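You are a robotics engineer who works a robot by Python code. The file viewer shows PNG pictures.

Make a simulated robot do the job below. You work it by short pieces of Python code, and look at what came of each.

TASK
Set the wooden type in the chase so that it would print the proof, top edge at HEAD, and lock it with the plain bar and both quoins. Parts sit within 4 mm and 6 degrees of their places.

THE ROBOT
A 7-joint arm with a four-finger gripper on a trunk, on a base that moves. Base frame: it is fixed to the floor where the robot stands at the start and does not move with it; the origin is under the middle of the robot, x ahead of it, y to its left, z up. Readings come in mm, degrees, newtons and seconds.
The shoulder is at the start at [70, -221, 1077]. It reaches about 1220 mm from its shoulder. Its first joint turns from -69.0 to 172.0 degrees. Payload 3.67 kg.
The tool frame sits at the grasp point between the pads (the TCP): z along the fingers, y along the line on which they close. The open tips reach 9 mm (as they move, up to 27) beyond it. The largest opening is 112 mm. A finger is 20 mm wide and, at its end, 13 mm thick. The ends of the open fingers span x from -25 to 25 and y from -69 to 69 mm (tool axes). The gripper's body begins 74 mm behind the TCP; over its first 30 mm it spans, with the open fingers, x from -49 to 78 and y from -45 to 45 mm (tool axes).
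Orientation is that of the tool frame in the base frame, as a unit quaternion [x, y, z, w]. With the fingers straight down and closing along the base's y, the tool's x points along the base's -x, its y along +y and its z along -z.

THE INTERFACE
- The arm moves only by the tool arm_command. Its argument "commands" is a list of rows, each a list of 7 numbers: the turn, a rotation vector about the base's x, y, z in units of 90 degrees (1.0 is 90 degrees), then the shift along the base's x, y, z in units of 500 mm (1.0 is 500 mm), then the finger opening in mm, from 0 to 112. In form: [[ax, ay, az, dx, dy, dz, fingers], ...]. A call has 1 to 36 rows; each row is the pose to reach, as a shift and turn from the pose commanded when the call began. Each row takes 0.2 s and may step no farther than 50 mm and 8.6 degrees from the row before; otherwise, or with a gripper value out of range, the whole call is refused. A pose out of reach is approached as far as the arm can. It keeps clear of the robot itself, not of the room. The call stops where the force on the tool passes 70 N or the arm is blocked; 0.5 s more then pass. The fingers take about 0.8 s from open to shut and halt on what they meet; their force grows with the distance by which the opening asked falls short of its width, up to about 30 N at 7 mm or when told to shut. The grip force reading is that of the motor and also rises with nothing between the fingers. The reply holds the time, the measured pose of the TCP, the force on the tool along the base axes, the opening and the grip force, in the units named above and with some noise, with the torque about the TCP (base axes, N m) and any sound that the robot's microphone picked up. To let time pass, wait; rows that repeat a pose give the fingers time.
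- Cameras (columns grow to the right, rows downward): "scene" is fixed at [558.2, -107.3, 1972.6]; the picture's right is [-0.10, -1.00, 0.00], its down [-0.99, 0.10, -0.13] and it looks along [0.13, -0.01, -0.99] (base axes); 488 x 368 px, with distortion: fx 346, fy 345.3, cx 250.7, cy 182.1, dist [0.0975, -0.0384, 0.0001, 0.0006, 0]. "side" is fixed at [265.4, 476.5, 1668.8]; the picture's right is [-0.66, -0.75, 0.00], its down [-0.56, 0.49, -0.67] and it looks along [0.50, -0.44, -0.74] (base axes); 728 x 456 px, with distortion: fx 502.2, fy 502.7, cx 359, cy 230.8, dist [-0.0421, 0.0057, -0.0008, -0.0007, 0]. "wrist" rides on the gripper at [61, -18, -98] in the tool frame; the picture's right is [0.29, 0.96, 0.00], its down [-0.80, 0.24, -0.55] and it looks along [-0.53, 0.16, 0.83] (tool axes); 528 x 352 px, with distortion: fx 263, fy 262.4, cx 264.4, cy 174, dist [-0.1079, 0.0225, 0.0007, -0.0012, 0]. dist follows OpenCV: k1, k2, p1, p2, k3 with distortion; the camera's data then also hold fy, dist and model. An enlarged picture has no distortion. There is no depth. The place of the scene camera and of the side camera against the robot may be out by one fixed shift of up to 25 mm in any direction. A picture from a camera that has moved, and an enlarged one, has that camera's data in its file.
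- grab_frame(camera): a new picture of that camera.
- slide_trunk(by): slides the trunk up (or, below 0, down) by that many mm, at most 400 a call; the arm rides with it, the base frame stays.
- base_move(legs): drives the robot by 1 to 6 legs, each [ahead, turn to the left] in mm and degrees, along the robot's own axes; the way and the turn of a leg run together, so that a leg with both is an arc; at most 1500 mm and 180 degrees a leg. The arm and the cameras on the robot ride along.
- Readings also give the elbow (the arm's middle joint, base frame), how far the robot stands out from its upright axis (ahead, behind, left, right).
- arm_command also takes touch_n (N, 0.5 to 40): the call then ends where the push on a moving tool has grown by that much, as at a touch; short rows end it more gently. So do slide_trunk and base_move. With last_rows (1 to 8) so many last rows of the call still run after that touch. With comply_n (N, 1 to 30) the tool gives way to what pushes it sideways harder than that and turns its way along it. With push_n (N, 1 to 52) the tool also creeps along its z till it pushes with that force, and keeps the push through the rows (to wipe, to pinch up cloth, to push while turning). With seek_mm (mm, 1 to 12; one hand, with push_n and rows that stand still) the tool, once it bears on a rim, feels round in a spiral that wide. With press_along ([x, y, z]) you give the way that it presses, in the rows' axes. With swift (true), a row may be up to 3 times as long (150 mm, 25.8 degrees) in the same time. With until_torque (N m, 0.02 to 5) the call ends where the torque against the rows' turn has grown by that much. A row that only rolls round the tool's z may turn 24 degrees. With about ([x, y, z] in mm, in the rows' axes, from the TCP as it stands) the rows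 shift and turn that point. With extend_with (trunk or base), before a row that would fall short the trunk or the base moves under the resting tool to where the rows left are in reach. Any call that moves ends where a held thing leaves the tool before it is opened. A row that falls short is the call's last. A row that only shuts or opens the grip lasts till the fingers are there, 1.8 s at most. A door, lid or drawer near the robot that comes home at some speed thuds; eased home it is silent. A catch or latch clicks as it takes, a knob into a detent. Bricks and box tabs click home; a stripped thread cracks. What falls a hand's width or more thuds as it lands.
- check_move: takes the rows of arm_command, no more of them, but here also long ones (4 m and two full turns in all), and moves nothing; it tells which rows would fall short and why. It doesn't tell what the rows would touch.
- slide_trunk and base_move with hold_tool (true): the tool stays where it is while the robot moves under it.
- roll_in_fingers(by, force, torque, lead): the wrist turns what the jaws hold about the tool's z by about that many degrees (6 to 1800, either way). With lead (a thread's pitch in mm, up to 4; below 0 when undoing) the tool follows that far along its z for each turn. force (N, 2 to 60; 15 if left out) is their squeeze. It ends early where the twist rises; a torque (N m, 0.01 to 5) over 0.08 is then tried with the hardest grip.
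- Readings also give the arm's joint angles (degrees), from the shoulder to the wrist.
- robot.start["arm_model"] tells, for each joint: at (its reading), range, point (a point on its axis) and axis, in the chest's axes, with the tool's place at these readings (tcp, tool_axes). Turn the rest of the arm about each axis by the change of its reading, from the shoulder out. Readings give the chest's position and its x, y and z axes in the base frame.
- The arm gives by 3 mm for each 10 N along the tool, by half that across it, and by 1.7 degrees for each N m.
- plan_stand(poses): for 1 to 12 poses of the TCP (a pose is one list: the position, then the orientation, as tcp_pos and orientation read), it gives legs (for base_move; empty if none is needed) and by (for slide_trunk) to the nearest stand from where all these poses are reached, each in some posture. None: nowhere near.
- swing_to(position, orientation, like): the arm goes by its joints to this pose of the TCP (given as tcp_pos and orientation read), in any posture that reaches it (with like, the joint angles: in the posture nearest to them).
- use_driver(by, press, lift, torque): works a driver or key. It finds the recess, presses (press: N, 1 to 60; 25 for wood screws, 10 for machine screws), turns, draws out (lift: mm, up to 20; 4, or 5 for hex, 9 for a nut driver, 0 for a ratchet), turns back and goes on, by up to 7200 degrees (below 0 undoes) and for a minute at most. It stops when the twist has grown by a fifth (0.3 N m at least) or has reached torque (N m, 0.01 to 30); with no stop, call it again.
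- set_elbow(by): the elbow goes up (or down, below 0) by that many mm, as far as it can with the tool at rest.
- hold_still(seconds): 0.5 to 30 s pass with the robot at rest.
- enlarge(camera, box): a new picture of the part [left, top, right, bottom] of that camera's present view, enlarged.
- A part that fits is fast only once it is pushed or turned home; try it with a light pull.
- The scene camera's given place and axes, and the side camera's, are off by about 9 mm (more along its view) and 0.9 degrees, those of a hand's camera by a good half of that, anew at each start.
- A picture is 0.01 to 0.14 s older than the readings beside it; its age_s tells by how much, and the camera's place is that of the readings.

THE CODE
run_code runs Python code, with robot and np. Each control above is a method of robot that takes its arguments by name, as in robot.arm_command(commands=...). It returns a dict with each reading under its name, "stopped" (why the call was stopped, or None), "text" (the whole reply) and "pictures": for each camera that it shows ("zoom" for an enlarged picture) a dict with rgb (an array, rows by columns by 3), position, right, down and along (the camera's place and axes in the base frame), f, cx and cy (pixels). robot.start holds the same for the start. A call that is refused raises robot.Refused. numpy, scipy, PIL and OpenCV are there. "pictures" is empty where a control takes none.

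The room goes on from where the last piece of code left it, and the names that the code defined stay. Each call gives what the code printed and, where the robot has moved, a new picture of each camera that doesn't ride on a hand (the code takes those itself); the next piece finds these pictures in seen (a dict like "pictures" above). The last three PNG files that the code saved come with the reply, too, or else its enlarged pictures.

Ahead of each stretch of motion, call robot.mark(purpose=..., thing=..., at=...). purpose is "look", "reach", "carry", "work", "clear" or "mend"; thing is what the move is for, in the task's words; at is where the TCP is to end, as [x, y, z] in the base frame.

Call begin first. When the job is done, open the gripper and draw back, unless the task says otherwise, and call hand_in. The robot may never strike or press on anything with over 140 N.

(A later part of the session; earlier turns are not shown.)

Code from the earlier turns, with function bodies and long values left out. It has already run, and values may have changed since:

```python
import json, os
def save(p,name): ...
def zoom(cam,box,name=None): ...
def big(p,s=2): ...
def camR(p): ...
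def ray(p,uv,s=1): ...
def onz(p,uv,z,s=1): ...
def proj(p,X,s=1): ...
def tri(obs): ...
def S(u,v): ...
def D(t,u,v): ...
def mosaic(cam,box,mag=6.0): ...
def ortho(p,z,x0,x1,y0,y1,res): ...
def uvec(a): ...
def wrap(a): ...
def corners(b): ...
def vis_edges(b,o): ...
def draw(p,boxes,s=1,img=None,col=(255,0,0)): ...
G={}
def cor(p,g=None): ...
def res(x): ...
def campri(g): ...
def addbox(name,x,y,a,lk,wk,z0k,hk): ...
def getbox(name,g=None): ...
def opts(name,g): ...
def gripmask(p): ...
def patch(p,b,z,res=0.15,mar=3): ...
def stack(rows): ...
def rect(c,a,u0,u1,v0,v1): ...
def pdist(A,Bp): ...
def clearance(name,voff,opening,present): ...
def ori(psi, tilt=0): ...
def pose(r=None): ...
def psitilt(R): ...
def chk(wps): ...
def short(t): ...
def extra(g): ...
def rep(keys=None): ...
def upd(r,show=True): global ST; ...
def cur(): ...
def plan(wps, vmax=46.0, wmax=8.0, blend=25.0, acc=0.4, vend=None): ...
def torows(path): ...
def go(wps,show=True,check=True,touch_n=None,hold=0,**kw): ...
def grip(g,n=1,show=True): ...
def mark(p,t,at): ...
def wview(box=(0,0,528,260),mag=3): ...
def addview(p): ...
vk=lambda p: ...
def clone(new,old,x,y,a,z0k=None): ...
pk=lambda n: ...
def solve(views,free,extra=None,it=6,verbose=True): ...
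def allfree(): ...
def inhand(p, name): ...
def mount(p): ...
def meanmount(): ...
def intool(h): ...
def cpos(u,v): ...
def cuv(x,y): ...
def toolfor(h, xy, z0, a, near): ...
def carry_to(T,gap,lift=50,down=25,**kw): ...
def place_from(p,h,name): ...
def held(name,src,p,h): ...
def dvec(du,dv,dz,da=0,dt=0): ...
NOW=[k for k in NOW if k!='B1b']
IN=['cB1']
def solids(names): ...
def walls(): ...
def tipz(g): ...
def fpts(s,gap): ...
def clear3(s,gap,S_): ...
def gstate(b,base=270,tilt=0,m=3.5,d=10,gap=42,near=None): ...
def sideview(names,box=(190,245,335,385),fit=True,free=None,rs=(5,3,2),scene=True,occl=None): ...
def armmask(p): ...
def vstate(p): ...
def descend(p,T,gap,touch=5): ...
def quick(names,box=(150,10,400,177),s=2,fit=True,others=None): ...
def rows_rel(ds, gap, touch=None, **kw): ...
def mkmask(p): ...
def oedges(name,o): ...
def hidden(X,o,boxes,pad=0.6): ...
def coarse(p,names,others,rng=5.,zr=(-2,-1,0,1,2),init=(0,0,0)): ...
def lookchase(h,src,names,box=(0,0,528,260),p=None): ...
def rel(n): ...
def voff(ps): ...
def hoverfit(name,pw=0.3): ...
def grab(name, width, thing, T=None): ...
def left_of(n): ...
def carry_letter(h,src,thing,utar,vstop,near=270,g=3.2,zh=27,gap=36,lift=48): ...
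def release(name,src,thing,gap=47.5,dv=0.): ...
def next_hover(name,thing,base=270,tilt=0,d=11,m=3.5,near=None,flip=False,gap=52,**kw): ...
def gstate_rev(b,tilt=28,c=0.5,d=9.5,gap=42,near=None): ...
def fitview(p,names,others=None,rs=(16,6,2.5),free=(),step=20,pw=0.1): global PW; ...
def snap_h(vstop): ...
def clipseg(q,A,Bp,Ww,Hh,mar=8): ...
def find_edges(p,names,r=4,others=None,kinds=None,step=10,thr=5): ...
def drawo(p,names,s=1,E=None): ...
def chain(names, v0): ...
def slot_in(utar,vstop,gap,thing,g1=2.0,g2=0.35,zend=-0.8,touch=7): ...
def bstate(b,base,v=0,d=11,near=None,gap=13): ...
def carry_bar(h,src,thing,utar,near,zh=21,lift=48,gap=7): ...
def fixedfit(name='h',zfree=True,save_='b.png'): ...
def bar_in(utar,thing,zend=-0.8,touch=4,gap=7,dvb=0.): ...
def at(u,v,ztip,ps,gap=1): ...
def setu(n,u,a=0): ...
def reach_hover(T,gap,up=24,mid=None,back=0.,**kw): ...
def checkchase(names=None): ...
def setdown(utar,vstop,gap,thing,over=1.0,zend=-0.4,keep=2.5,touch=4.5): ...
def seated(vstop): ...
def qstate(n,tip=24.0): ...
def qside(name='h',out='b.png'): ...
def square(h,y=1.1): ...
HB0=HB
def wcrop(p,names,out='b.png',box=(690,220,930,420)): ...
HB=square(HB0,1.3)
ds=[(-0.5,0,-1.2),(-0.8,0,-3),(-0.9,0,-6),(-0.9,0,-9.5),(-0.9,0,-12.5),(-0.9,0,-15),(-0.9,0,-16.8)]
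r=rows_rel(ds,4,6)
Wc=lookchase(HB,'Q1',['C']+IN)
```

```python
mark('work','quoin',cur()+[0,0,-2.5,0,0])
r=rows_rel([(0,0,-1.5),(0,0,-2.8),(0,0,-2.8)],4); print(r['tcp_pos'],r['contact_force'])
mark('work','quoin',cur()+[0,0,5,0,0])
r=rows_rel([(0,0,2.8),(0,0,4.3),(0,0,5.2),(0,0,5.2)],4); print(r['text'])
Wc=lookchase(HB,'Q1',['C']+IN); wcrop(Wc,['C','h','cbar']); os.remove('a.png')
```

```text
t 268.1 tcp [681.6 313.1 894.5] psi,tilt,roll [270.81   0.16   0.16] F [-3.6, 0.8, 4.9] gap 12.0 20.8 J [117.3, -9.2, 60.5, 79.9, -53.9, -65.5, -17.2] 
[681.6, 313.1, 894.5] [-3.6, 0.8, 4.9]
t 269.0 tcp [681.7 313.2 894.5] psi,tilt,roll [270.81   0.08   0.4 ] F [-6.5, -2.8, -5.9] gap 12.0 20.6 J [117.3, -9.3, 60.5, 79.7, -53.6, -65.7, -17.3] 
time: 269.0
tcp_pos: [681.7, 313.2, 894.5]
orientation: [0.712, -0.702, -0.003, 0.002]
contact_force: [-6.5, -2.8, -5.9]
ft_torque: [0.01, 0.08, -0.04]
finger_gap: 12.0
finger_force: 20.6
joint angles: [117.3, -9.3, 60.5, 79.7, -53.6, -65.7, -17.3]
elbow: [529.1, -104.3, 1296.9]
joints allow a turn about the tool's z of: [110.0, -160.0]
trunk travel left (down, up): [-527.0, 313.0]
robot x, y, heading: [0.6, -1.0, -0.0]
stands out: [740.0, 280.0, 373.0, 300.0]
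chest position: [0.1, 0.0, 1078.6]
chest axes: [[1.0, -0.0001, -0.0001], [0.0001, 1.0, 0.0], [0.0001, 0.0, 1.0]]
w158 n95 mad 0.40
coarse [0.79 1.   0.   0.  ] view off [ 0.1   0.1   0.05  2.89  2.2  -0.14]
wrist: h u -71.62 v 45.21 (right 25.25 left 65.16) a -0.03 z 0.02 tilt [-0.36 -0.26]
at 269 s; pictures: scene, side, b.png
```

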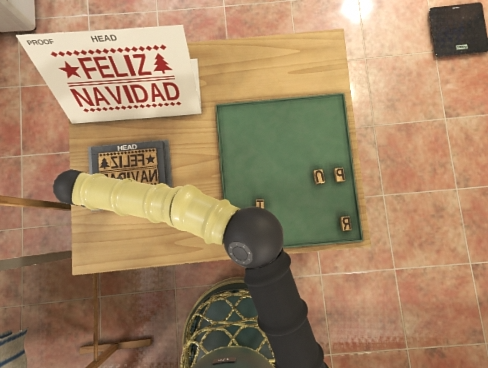

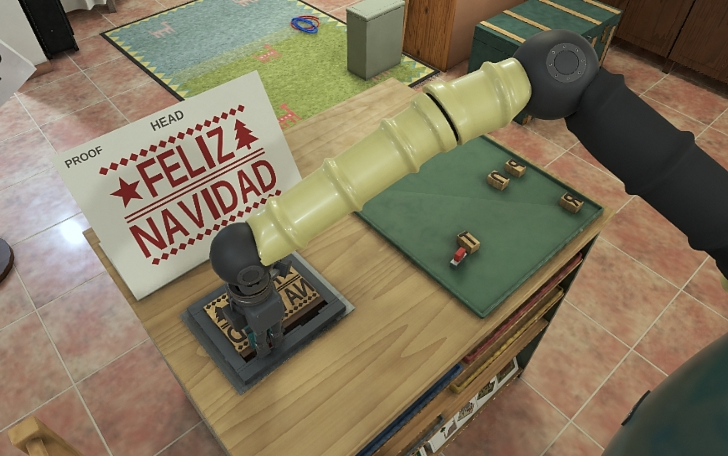

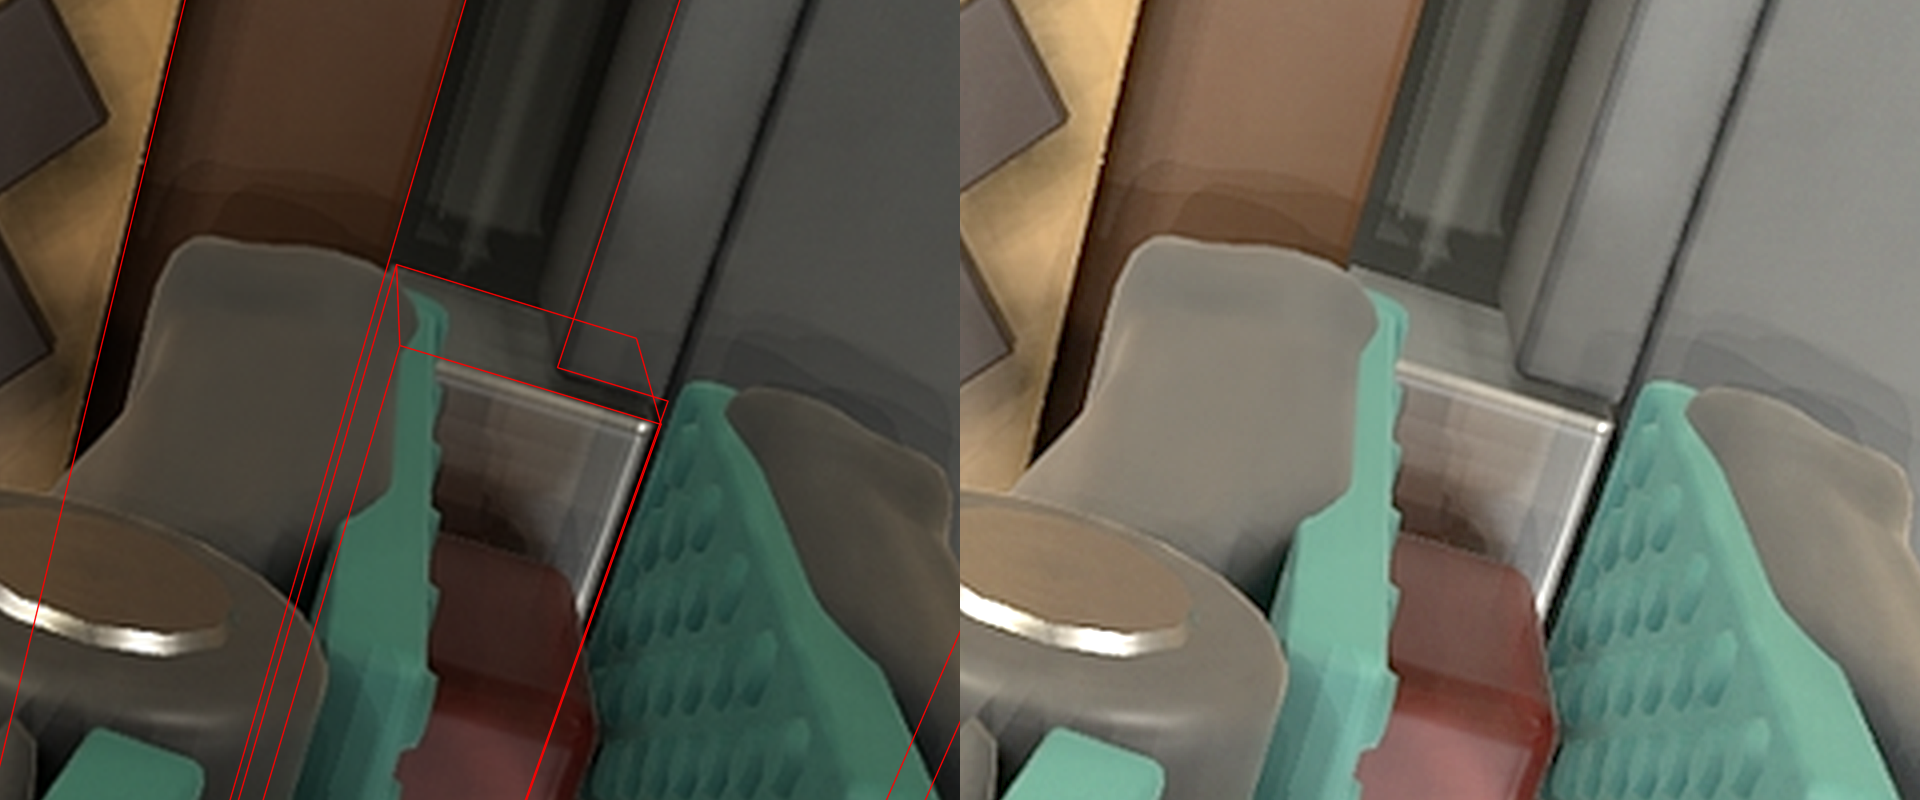

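```python
mark('clear','quoin',cur()); r=rows_rel([(-1.0,-0.4,-1.8),(-1.0,-0.4,-1.8)],18)
b=getbox('h'); clone('cQ1','Q1',*cpos(-71.3,45.0),b['a'],'zin'); IN.append('cQ1')
T=qstate('Q2'); print(T,clear3(T,24,solids([k for k in NOW if k!='Q2'])))
if r['finger_gap']>15.5:
    mark('reach','second quoin',T); reach_hover(T-voff(T[3]),24,up=24); Wh=hoverfit('Q2'); vs=checkchase(['cbar','cQ1'])
```

```text
t 269.9 tcp [683.7 313.1 896.5] psi,tilt,roll [270.81   0.08   0.4 ] F [0.4, 0.3, -0.6] gap 17.5 0.1 J [117.3, -9.3, 60.5, 79.5, -53.5, -65.8, -17.5] 
[594.92 -87.44 894.93 278.54   0.  ] [('T', 11.7), ('U', 219.7)]
t 272.9 tcp [591.  -88.6 917.4] psi,tilt,roll [278.44  -0.02  -0.32] F [-0.4, 0.3, 0.5] gap 23.8 0.1 J [132.1, 33.0, 48.6, 123.4, -66.7, -60.4, -27.1] 
w159 n36 mad 0.40
coarse [ 0.78  0.    1.   -1.  ] view off [ 0.01  0.12 -0.04  2.24  3.01  0.05] points on Q2 11
si160 n58 mad 0.13; sc161 n16 mad 0.42
cbar u -56.40 v 0.09 (right -89.34 left 89.53) a -0.02 z 0.00
cQ1 u -71.14 v 45.11 (right 25.16 left 65.07) a -0.03 z 0.00
at 273 s; pictures: scene, side, a.png, b.png
```

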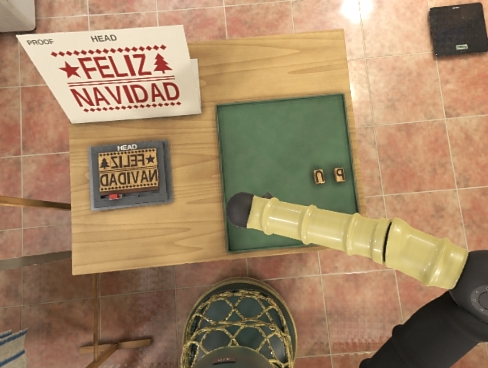

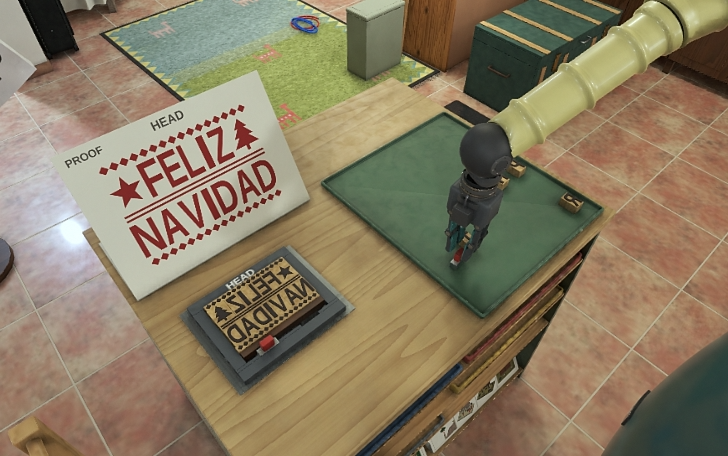

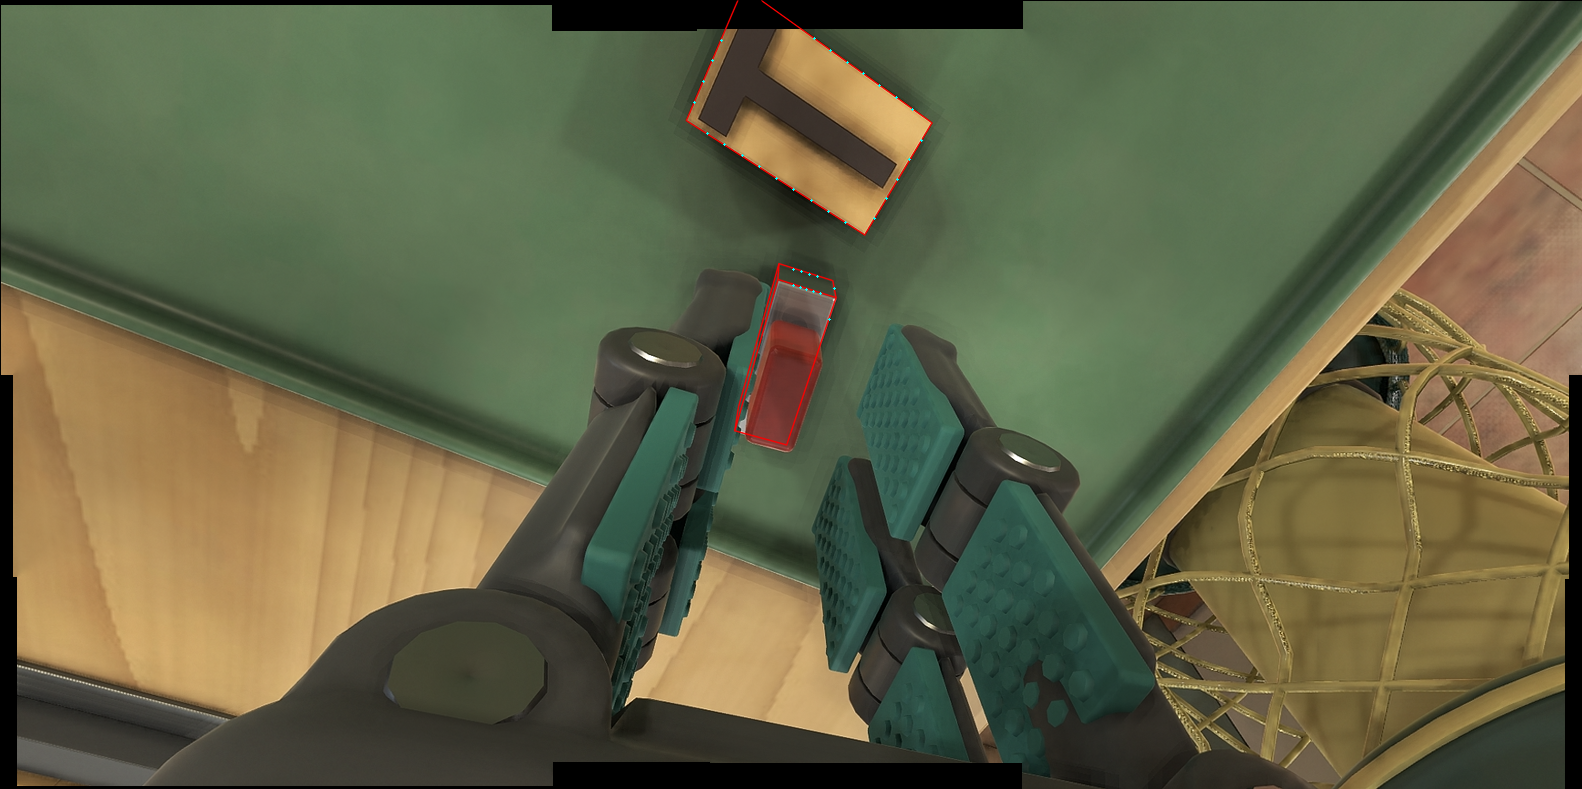

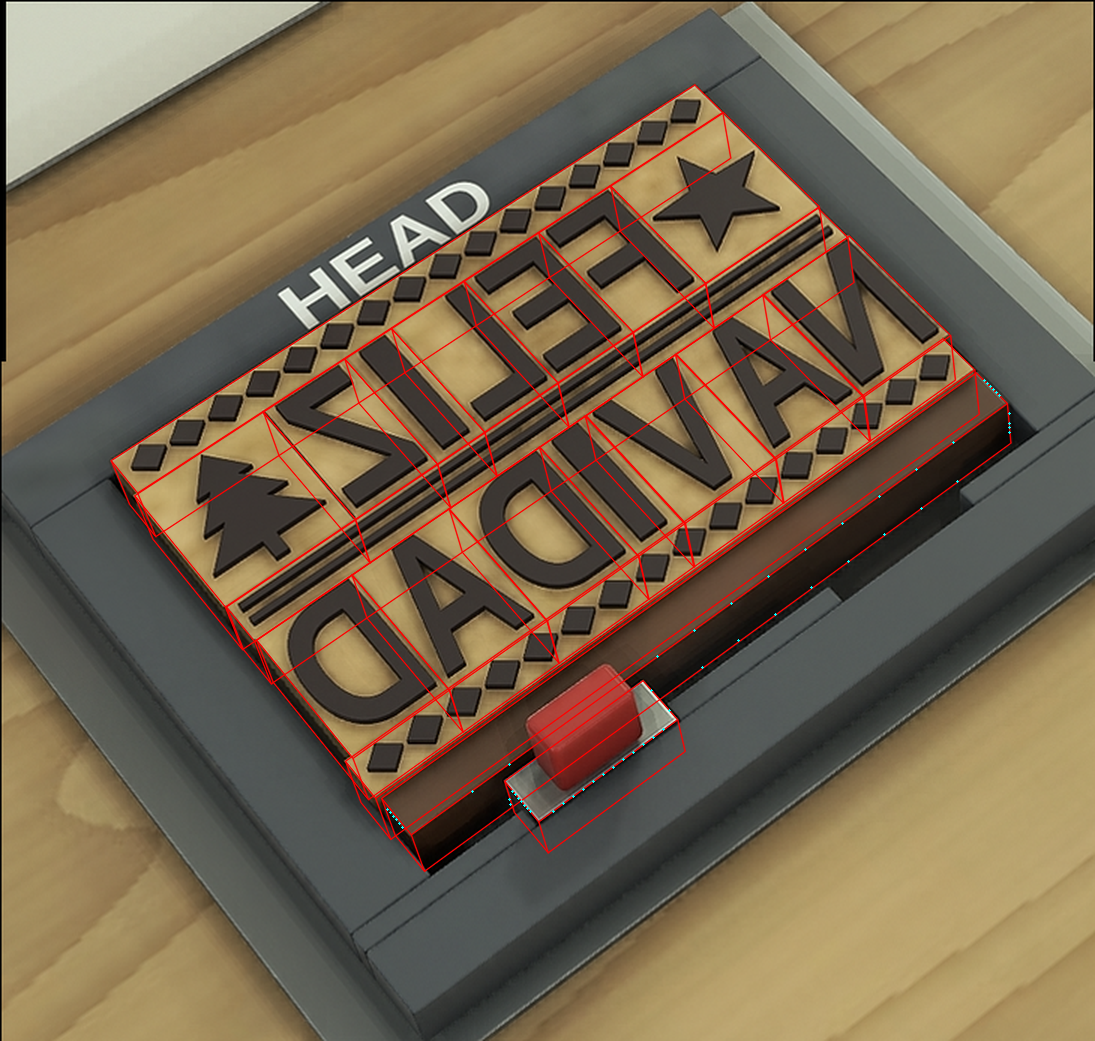

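```python
mark('reach','second quoin',T); descend(Wh,T,24)
HB0=grab('Q2',4,'second quoin',T); HB=square(HB0,1.3)
o,Ro=intool(HB); print('tips over the bottom',o[2]-tipz(11))
Tq,ro=toolfor(HB,cpos(-70.0,-44.5),G['zin']+23.5,G['C','a'],270); Tq=Tq-voff(Tq[3]); Tq[3]=270+G['C','a']; print(Tq,ro)
mark('carry','second quoin',Tq); carry_to(Tq,4,lift=42,down=20)
Wc=lookchase(HB,'Q2',['C']+IN); wcrop(Wc,['C','h','cbar'])
```

```text
delta [  2.26   2.12 -22.62  -0.01   0.06]
t 274.6 tcp [594.2 -88.6 895.6] psi,tilt,roll [278.51   0.01   0.16] F [-1.0, -0.6, 0.2] gap 23.8 0.0 J [129.8, 32.3, 48.1, 122.9, -68.3, -59.4, -26.4] 
w162 n45 mad 0.51
before closing: points 18 off [ 0.86  0.19  0.39 -0.08 -0.11]
t 275.2 tcp [594.5 -89.  895.2] psi,tilt,roll [278.51   0.1    0.24] F [0.4, -0.4, -0.5] gap 12.0 24.2 J [129.8, 32.3, 48.1, 122.9, -68.3, -59.4, -26.4]  ('mean force', [-0.14, -0.15, 0.2])
w163 n26 mad 0.09
w163 n35 mad 0.06
moved [-0.05  0.33 -0.71] in tool [-0.84  2.01 51.04]
tips over the bottom 24.51063985283652
[684.06 222.04 917.93 270.74   0.14] -4.335990561838935e-15
t 277.9 tcp [683.9 222.7 917.1] psi,tilt,roll [271.13  -0.    -0.16] F [0.0, 0.2, -1.1] gap 12.0 24.7 J [121.3, -0.1, 59.2, 90.0, -55.0, -63.9, -18.0] 
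w164 n111 mad 0.48
coarse [ 0.84  0.    1.5  -1.  ] view off [ 0.08 -0.04  0.06  2.19  3.18 -0.4 ]
wrist: h u -70.97 v -44.67 (right -64.63 left -24.72) a 0.24 z 23.22 tilt [ 0.26 -0.19]
at 278 s; pictures: scene, side, c.png, a.png, b.png
```

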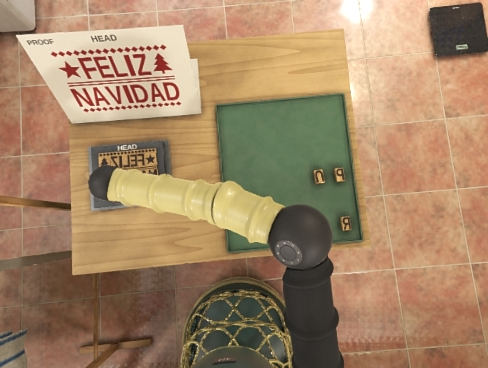

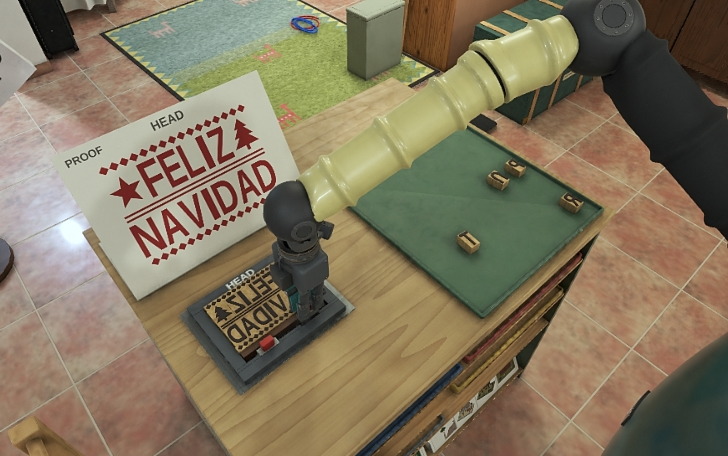

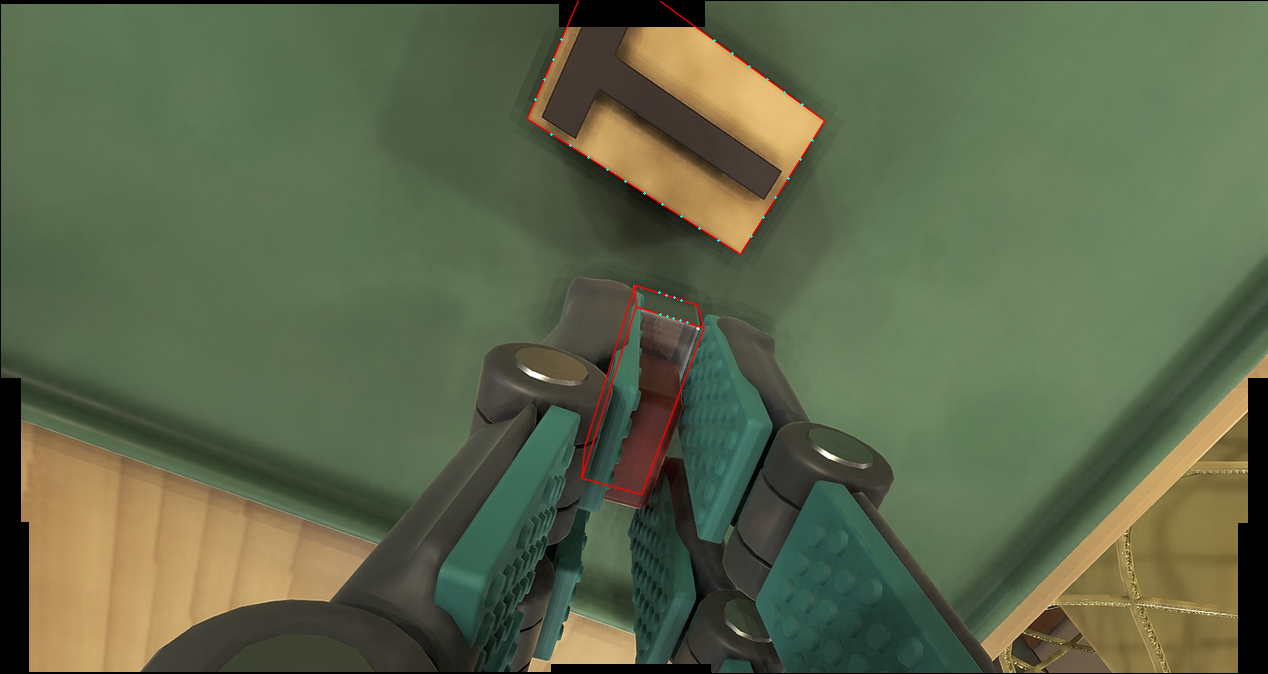

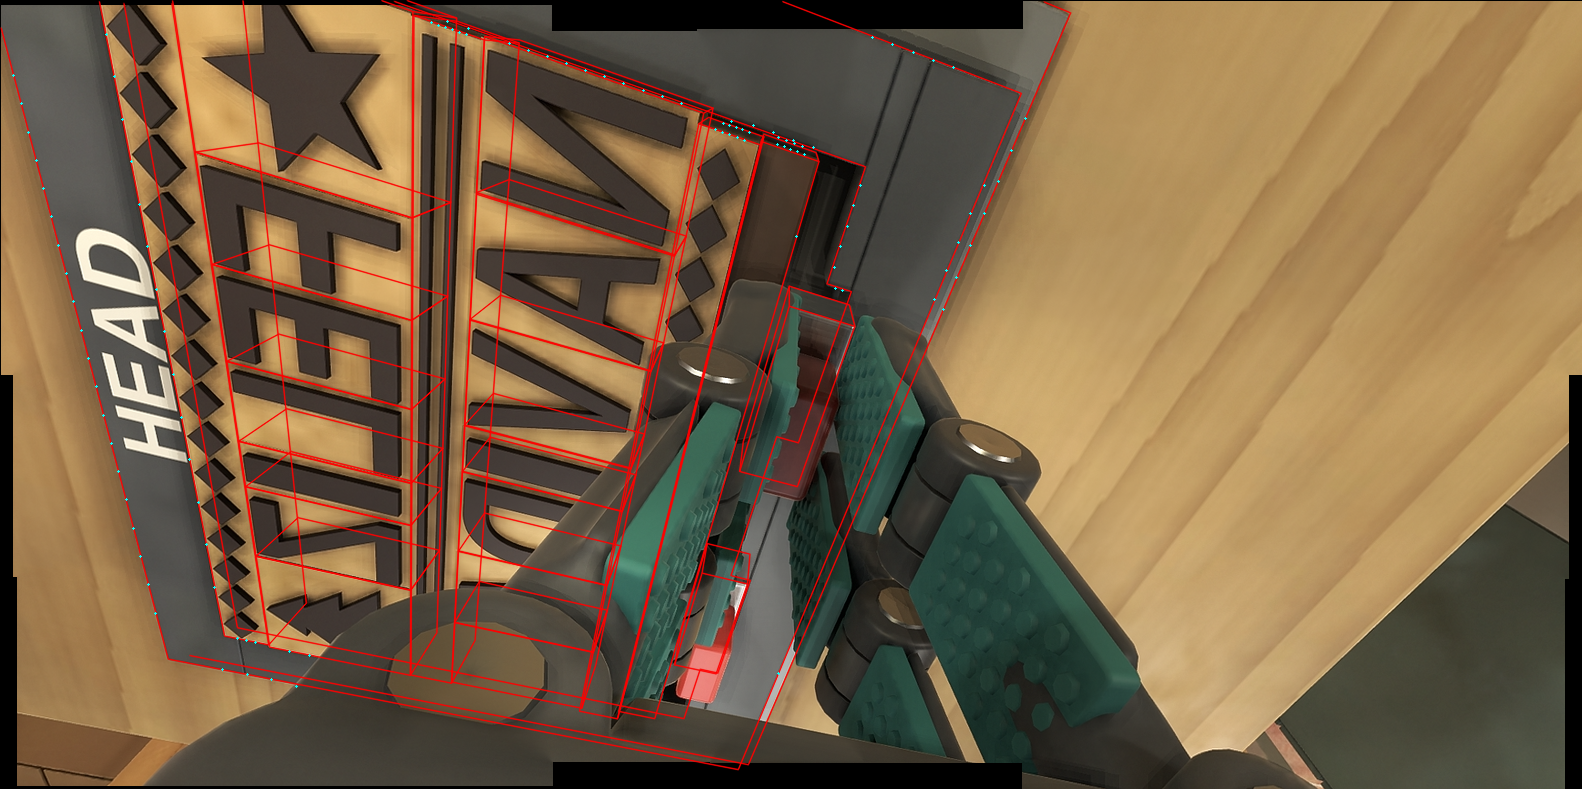

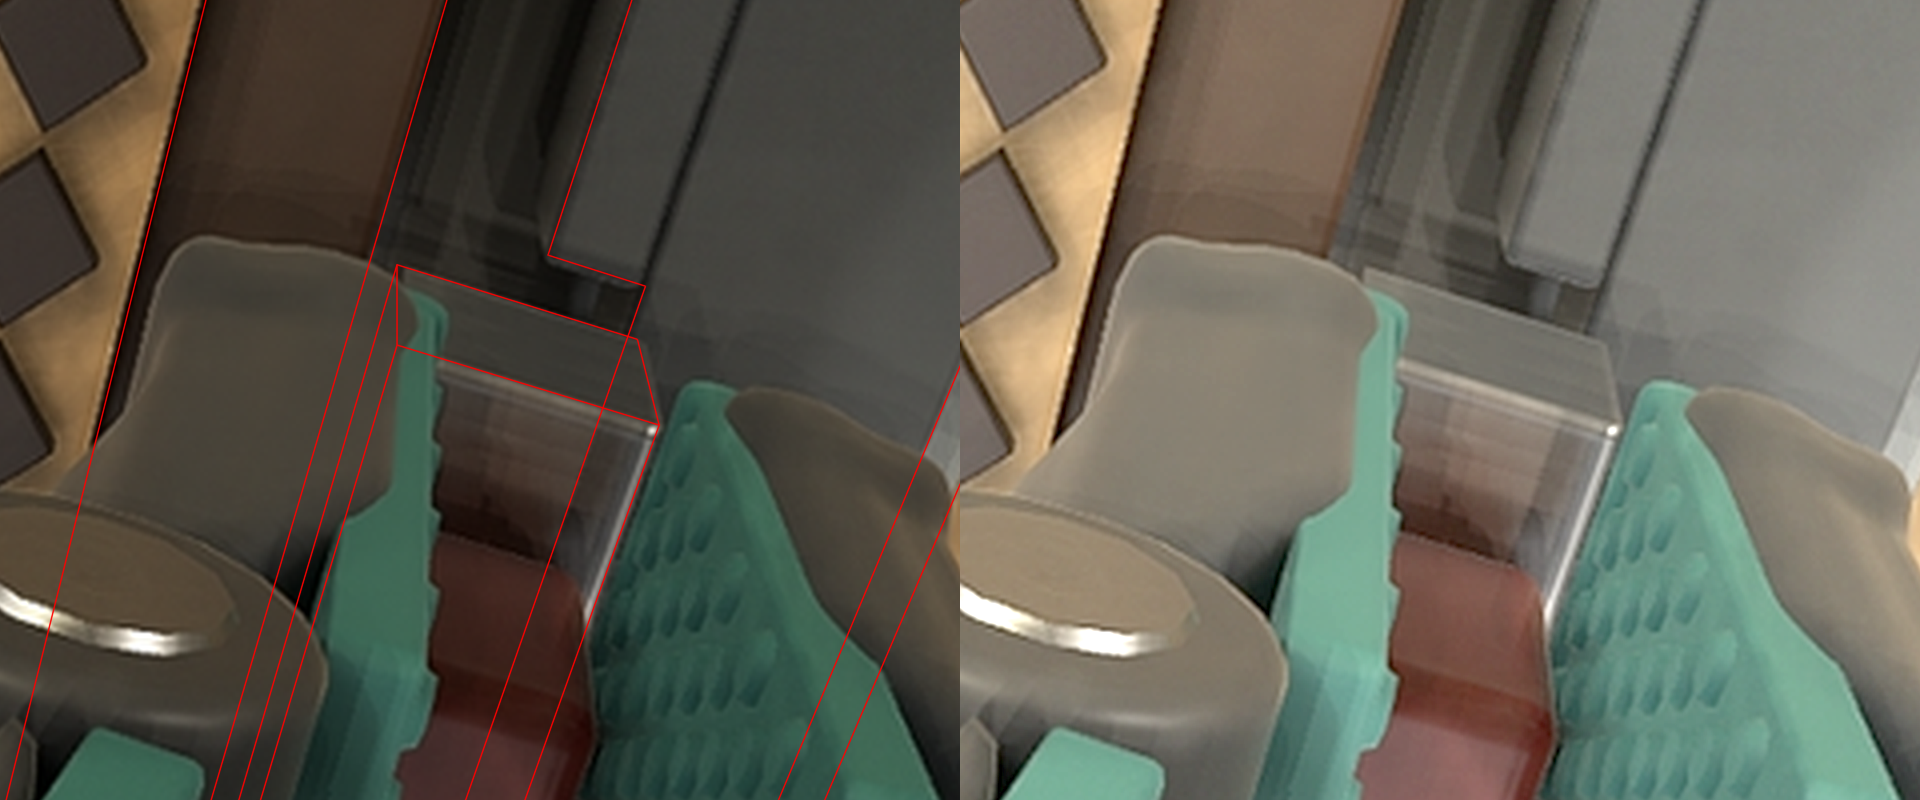

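```python
ds=[(0.1,-0.2,-z_,-0.1) for z_ in (3,6.5,10,14.5,18.5,21.5,23.5,25)]
mark('carry','second quoin',cur()+dvec(*ds[-1])); r=rows_rel(ds,4,7); print(r['text'][-120:])
Wc=lookchase(HB,'Q2',['C']+IN); wcrop(Wc,['C','h','cbar']); os.remove('a.png')
```

```text
t 279.8 tcp [683.5 223.9 894.2] psi,tilt,roll [271.13   0.16  -0.33] F [-2.4, 1.1, 2.9] gap 12.0 24.2 J [119.7, -0.5, 58.4, 90.3, -56.6, -62.3, -17.2]  ('heard', 'snap')
n: [-0.6, -0.0, 1078.3]
chest axes: [[1.0, 0.0001, 0.0002], [-0.0001, 1.0, -0.0001], [-0.0002, 0.0001, 1.0]]
heard: snap
w165 n97 mad 0.69
coarse [ 0.7  0.   1.5 -1. ] view off [ 0.16 -0.04 -0.09  2.21  2.82  0.04]
wrist: h u -71.28 v -44.11 (right -64.06 left -24.15) a 0.28 z -0.56 tilt [ 0.23 -0.14]
at 280 s; pictures: scene, side, b.png
```

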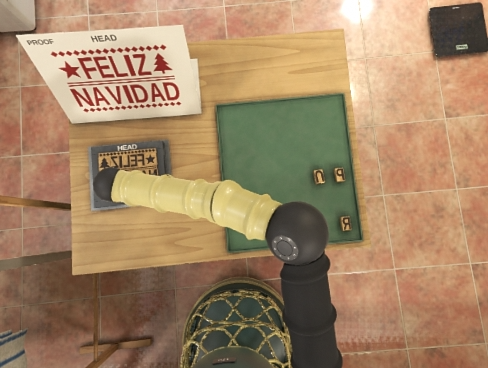

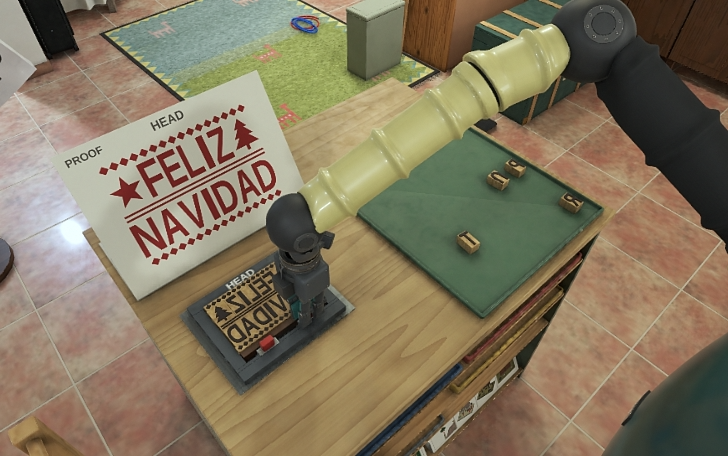

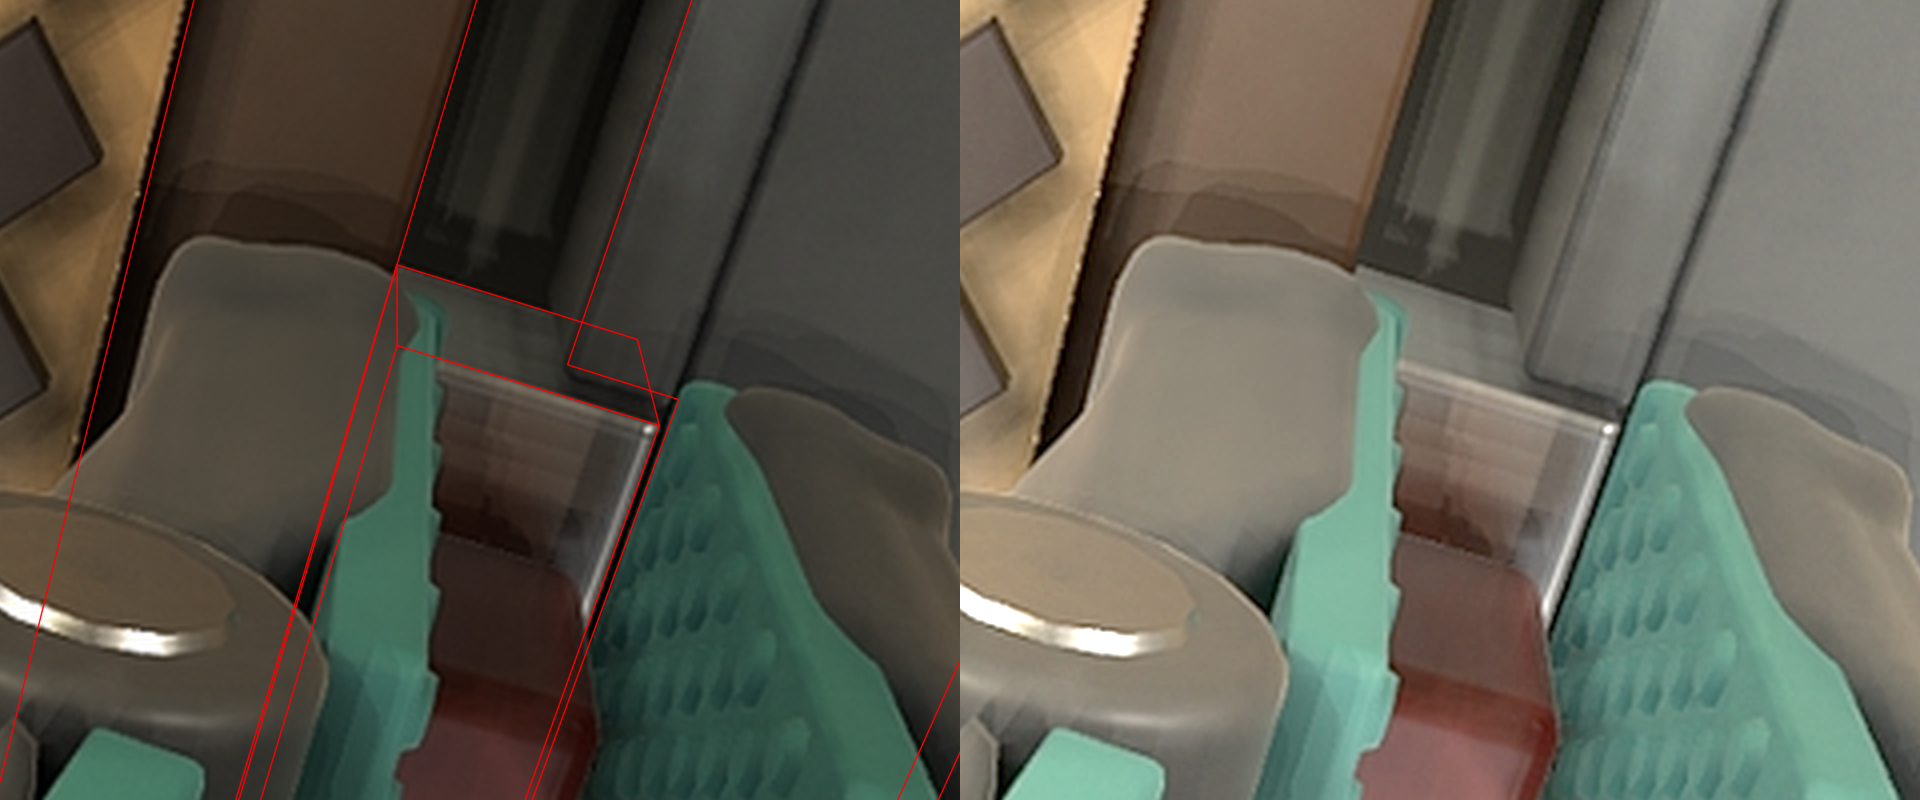

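```python
mark('work','second quoin',cur()+[0,0,-1.5,0,0])
r=rows_rel([(-0.3,0,-1.8),(-0.3,0,-1.8)],4)
mark('work','second quoin',cur()+[0,0,5,0,0])
r=rows_rel([(-0.3,0,3.0),(-0.6,0,4.8),(-0.6,0,5.7),(-0.6,0,5.7)],4); print(r['text'][-100:])
Wc=lookchase(HB,'Q2',['C']+IN); wcrop(Wc,['C','h','cbar']); os.remove('a.png')
```

```text
t 280.3 tcp [683.6 223.9 894.2] psi,tilt,roll [271.13   0.16  -0.16] F [-3.6, 0.2, 6.4] gap 12.0 24.4 J [119.6, -0.5, 58.4, 90.2, -56.5, -62.4, -17.3] 
t 281.2 tcp [683.5 223.9 894.2] psi,tilt,roll [271.13   0.16  -0.33] F [3.1, 3.0, -5.5] gap 12.0 24.0 J [119.8, -0.4, 58.3, 90.5, -56.5, -62.2, -17.2] 
3, 0.2, 1077.3]
chest axes: [[1.0, 0.0001, -0.0007], [-0.0001, 1.0, -0.0003], [0.0007, 0.0003, 1.0]]
w166 n95 mad 0.50
coarse [ 0.7  0.   1.5 -1. ] view off [ 0.17 -0.01 -0.07  2.12  2.93 -0.08]
wrist: h u -71.41 v -44.08 (right -64.03 left -24.12) a 0.26 z -0.74 tilt [ 0.24 -0.1 ]
at 281 s; pictures: scene, side, b.png
```

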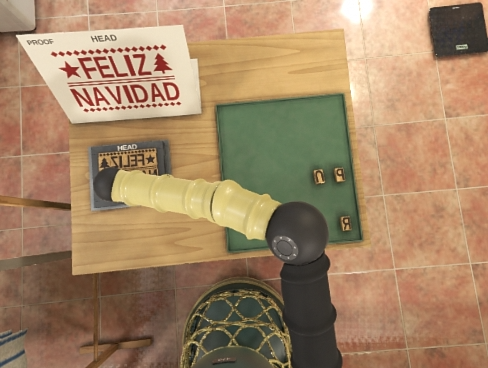

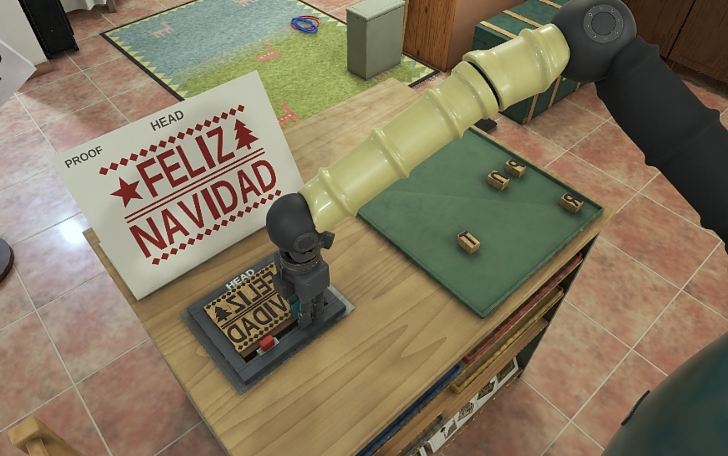

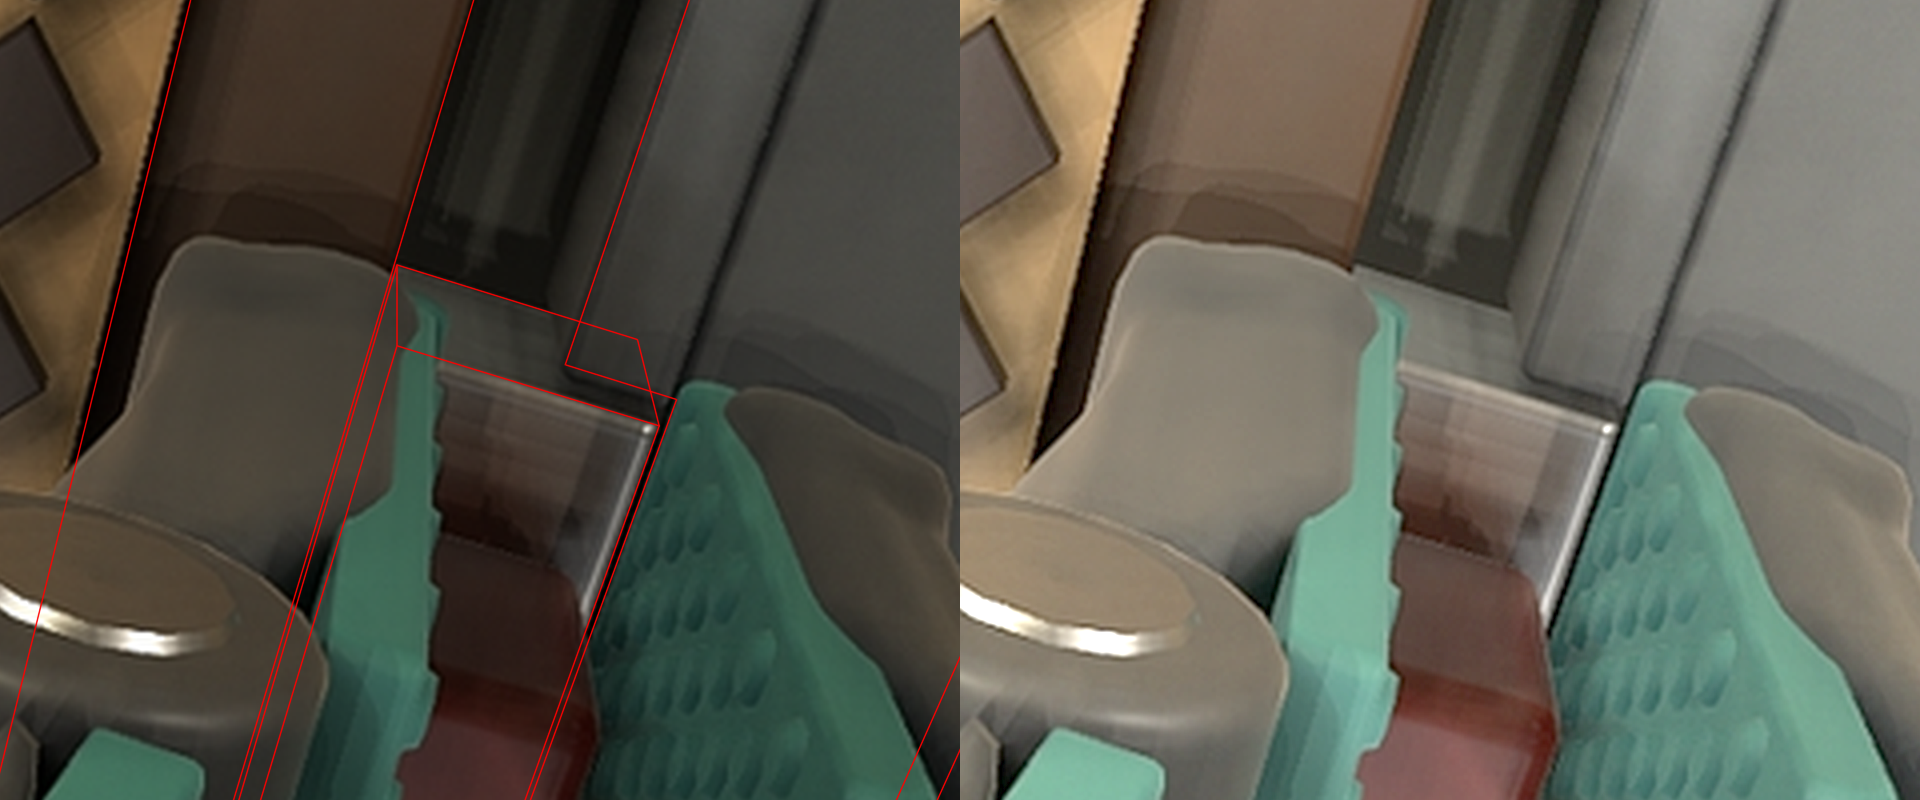

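```python
s=cur(); E=np.array([650.,50.,1030.,s[3],0.])
mark('clear','second quoin',E); r=rows_rel([(0.3,0,-2.0),(0.3,0,-2.0)],18)
clone('cQ2','Q2',*cpos(-71.2,-44.8),G['C','a'],'zin'); IN.append('cQ2')
if r['finger_gap']>15.5:
    s=cur(); go([(s[0],s[1],s[2]+25,s[3],s[4],18),(s[0],s[1],s[2]+80,s[3],s[4],30),(*E,80)],blend=[5,40])
    vs=checkchase(['cbar','cQ1','cQ2'])
    for n in IN: print(rel(n))
    a=mosaic('scene',[84,135,180,215],6); b=mosaic('scene',[15,20,205,130],4)
    save(a['rgb'][:,::-1].copy(),'c.png'); save(b['rgb'],'a.png')
```

```text
t 281.9 tcp [683.5 222.3 894.2] psi,tilt,roll [270.65   0.08  -0.24] F [-0.6, -0.3, -0.3] gap 17.8 0.0 J [119.8, -0.4, 58.3, 90.5, -56.4, -62.1, -16.9] 
t 284.2 tcp [ 647.6   50.8 1031.5] psi,tilt,roll [271.13   0.32  -0.  ] F [-1.0, -0.2, 0.3] gap 79.7 0.0 J [132.0, 19.6, 59.5, 105.8, -53.3, -69.3, -22.7] 
si167 n73 mad 0.12; sc168 n20 mad 0.35
cbar u -56.41 v 0.13 (right -89.31 left 89.57) a -0.02 z 0.00
cQ1 u -71.14 v 45.11 (right 25.15 left 65.06) a -0.04 z 0.00
cQ2 u -71.23 v -44.84 (right -64.80 left -24.89) a 0.22 z 0.00
cB1 u 66.26 v -0.87 (right -90.76 left 89.01) a 0.00 z 0.00
cstar u 38.51 v -72.32 (right -90.86 left -53.79) a 0.00 z 0.00
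cF u 38.51 v -42.30 (right -53.81 left -30.79) a 0.00 z 0.00
cE u 38.51 v -19.14 (right -30.81 left -7.48) a 0.00 z 0.00
cL u 38.51 v 3.64 (right -7.49 left 14.77) a 0.00 z 0.00
cI1 u 38.51 v 21.82 (right 14.76 left 28.88) a 0.00 z 0.00
cZ u 38.51 v 40.91 (right 28.87 left 52.96) a 0.00 z 0.00
ctree u 38.51 v 71.43 (right 52.93 left 89.93) a 0.00 z 0.00
crule u 10.77 v -0.30 (right -90.33 left 89.73) a -0.01 z 0.00
cN u -16.80 v -76.76 (right -90.90 left -62.62) a 0.00 z 0.00
cA1 u -16.80 v -48.88 (right -62.91 left -34.84) a 0.00 z 0.00
cV u -16.80 v -20.93 (right -35.03 left -6.84) a 0.00 z 0.00
cI2 u -16.80 v -0.01 (right -7.07 left 7.05) a 0.00 z 0.00
cD1 u -16.80 v 20.50 (right 7.00 left 34.00) a 0.00 z 0.00
cA2 u -16.80 v 48.17 (right 34.13 left 62.20) a 0.00 z 0.00
cD2 u -16.80 v 75.67 (right 62.17 left 89.17) a 0.00 z 0.00
cB2 u -43.90 v 1.01 (right -88.87 left 90.90) a 0.00 z 0.00
cbar u -56.41 v 0.13 (right -89.31 left 89.57) a -0.02 z 0.00
cQ1 u -71.14 v 45.11 (right 25.15 left 65.06) a -0.04 z 0.00
cQ2 u -71.23 v -44.84 (right -64.80 left -24.89) a 0.22 z 0.00
at 284 s; pictures: scene, side, b.png, c.png, a.png
```

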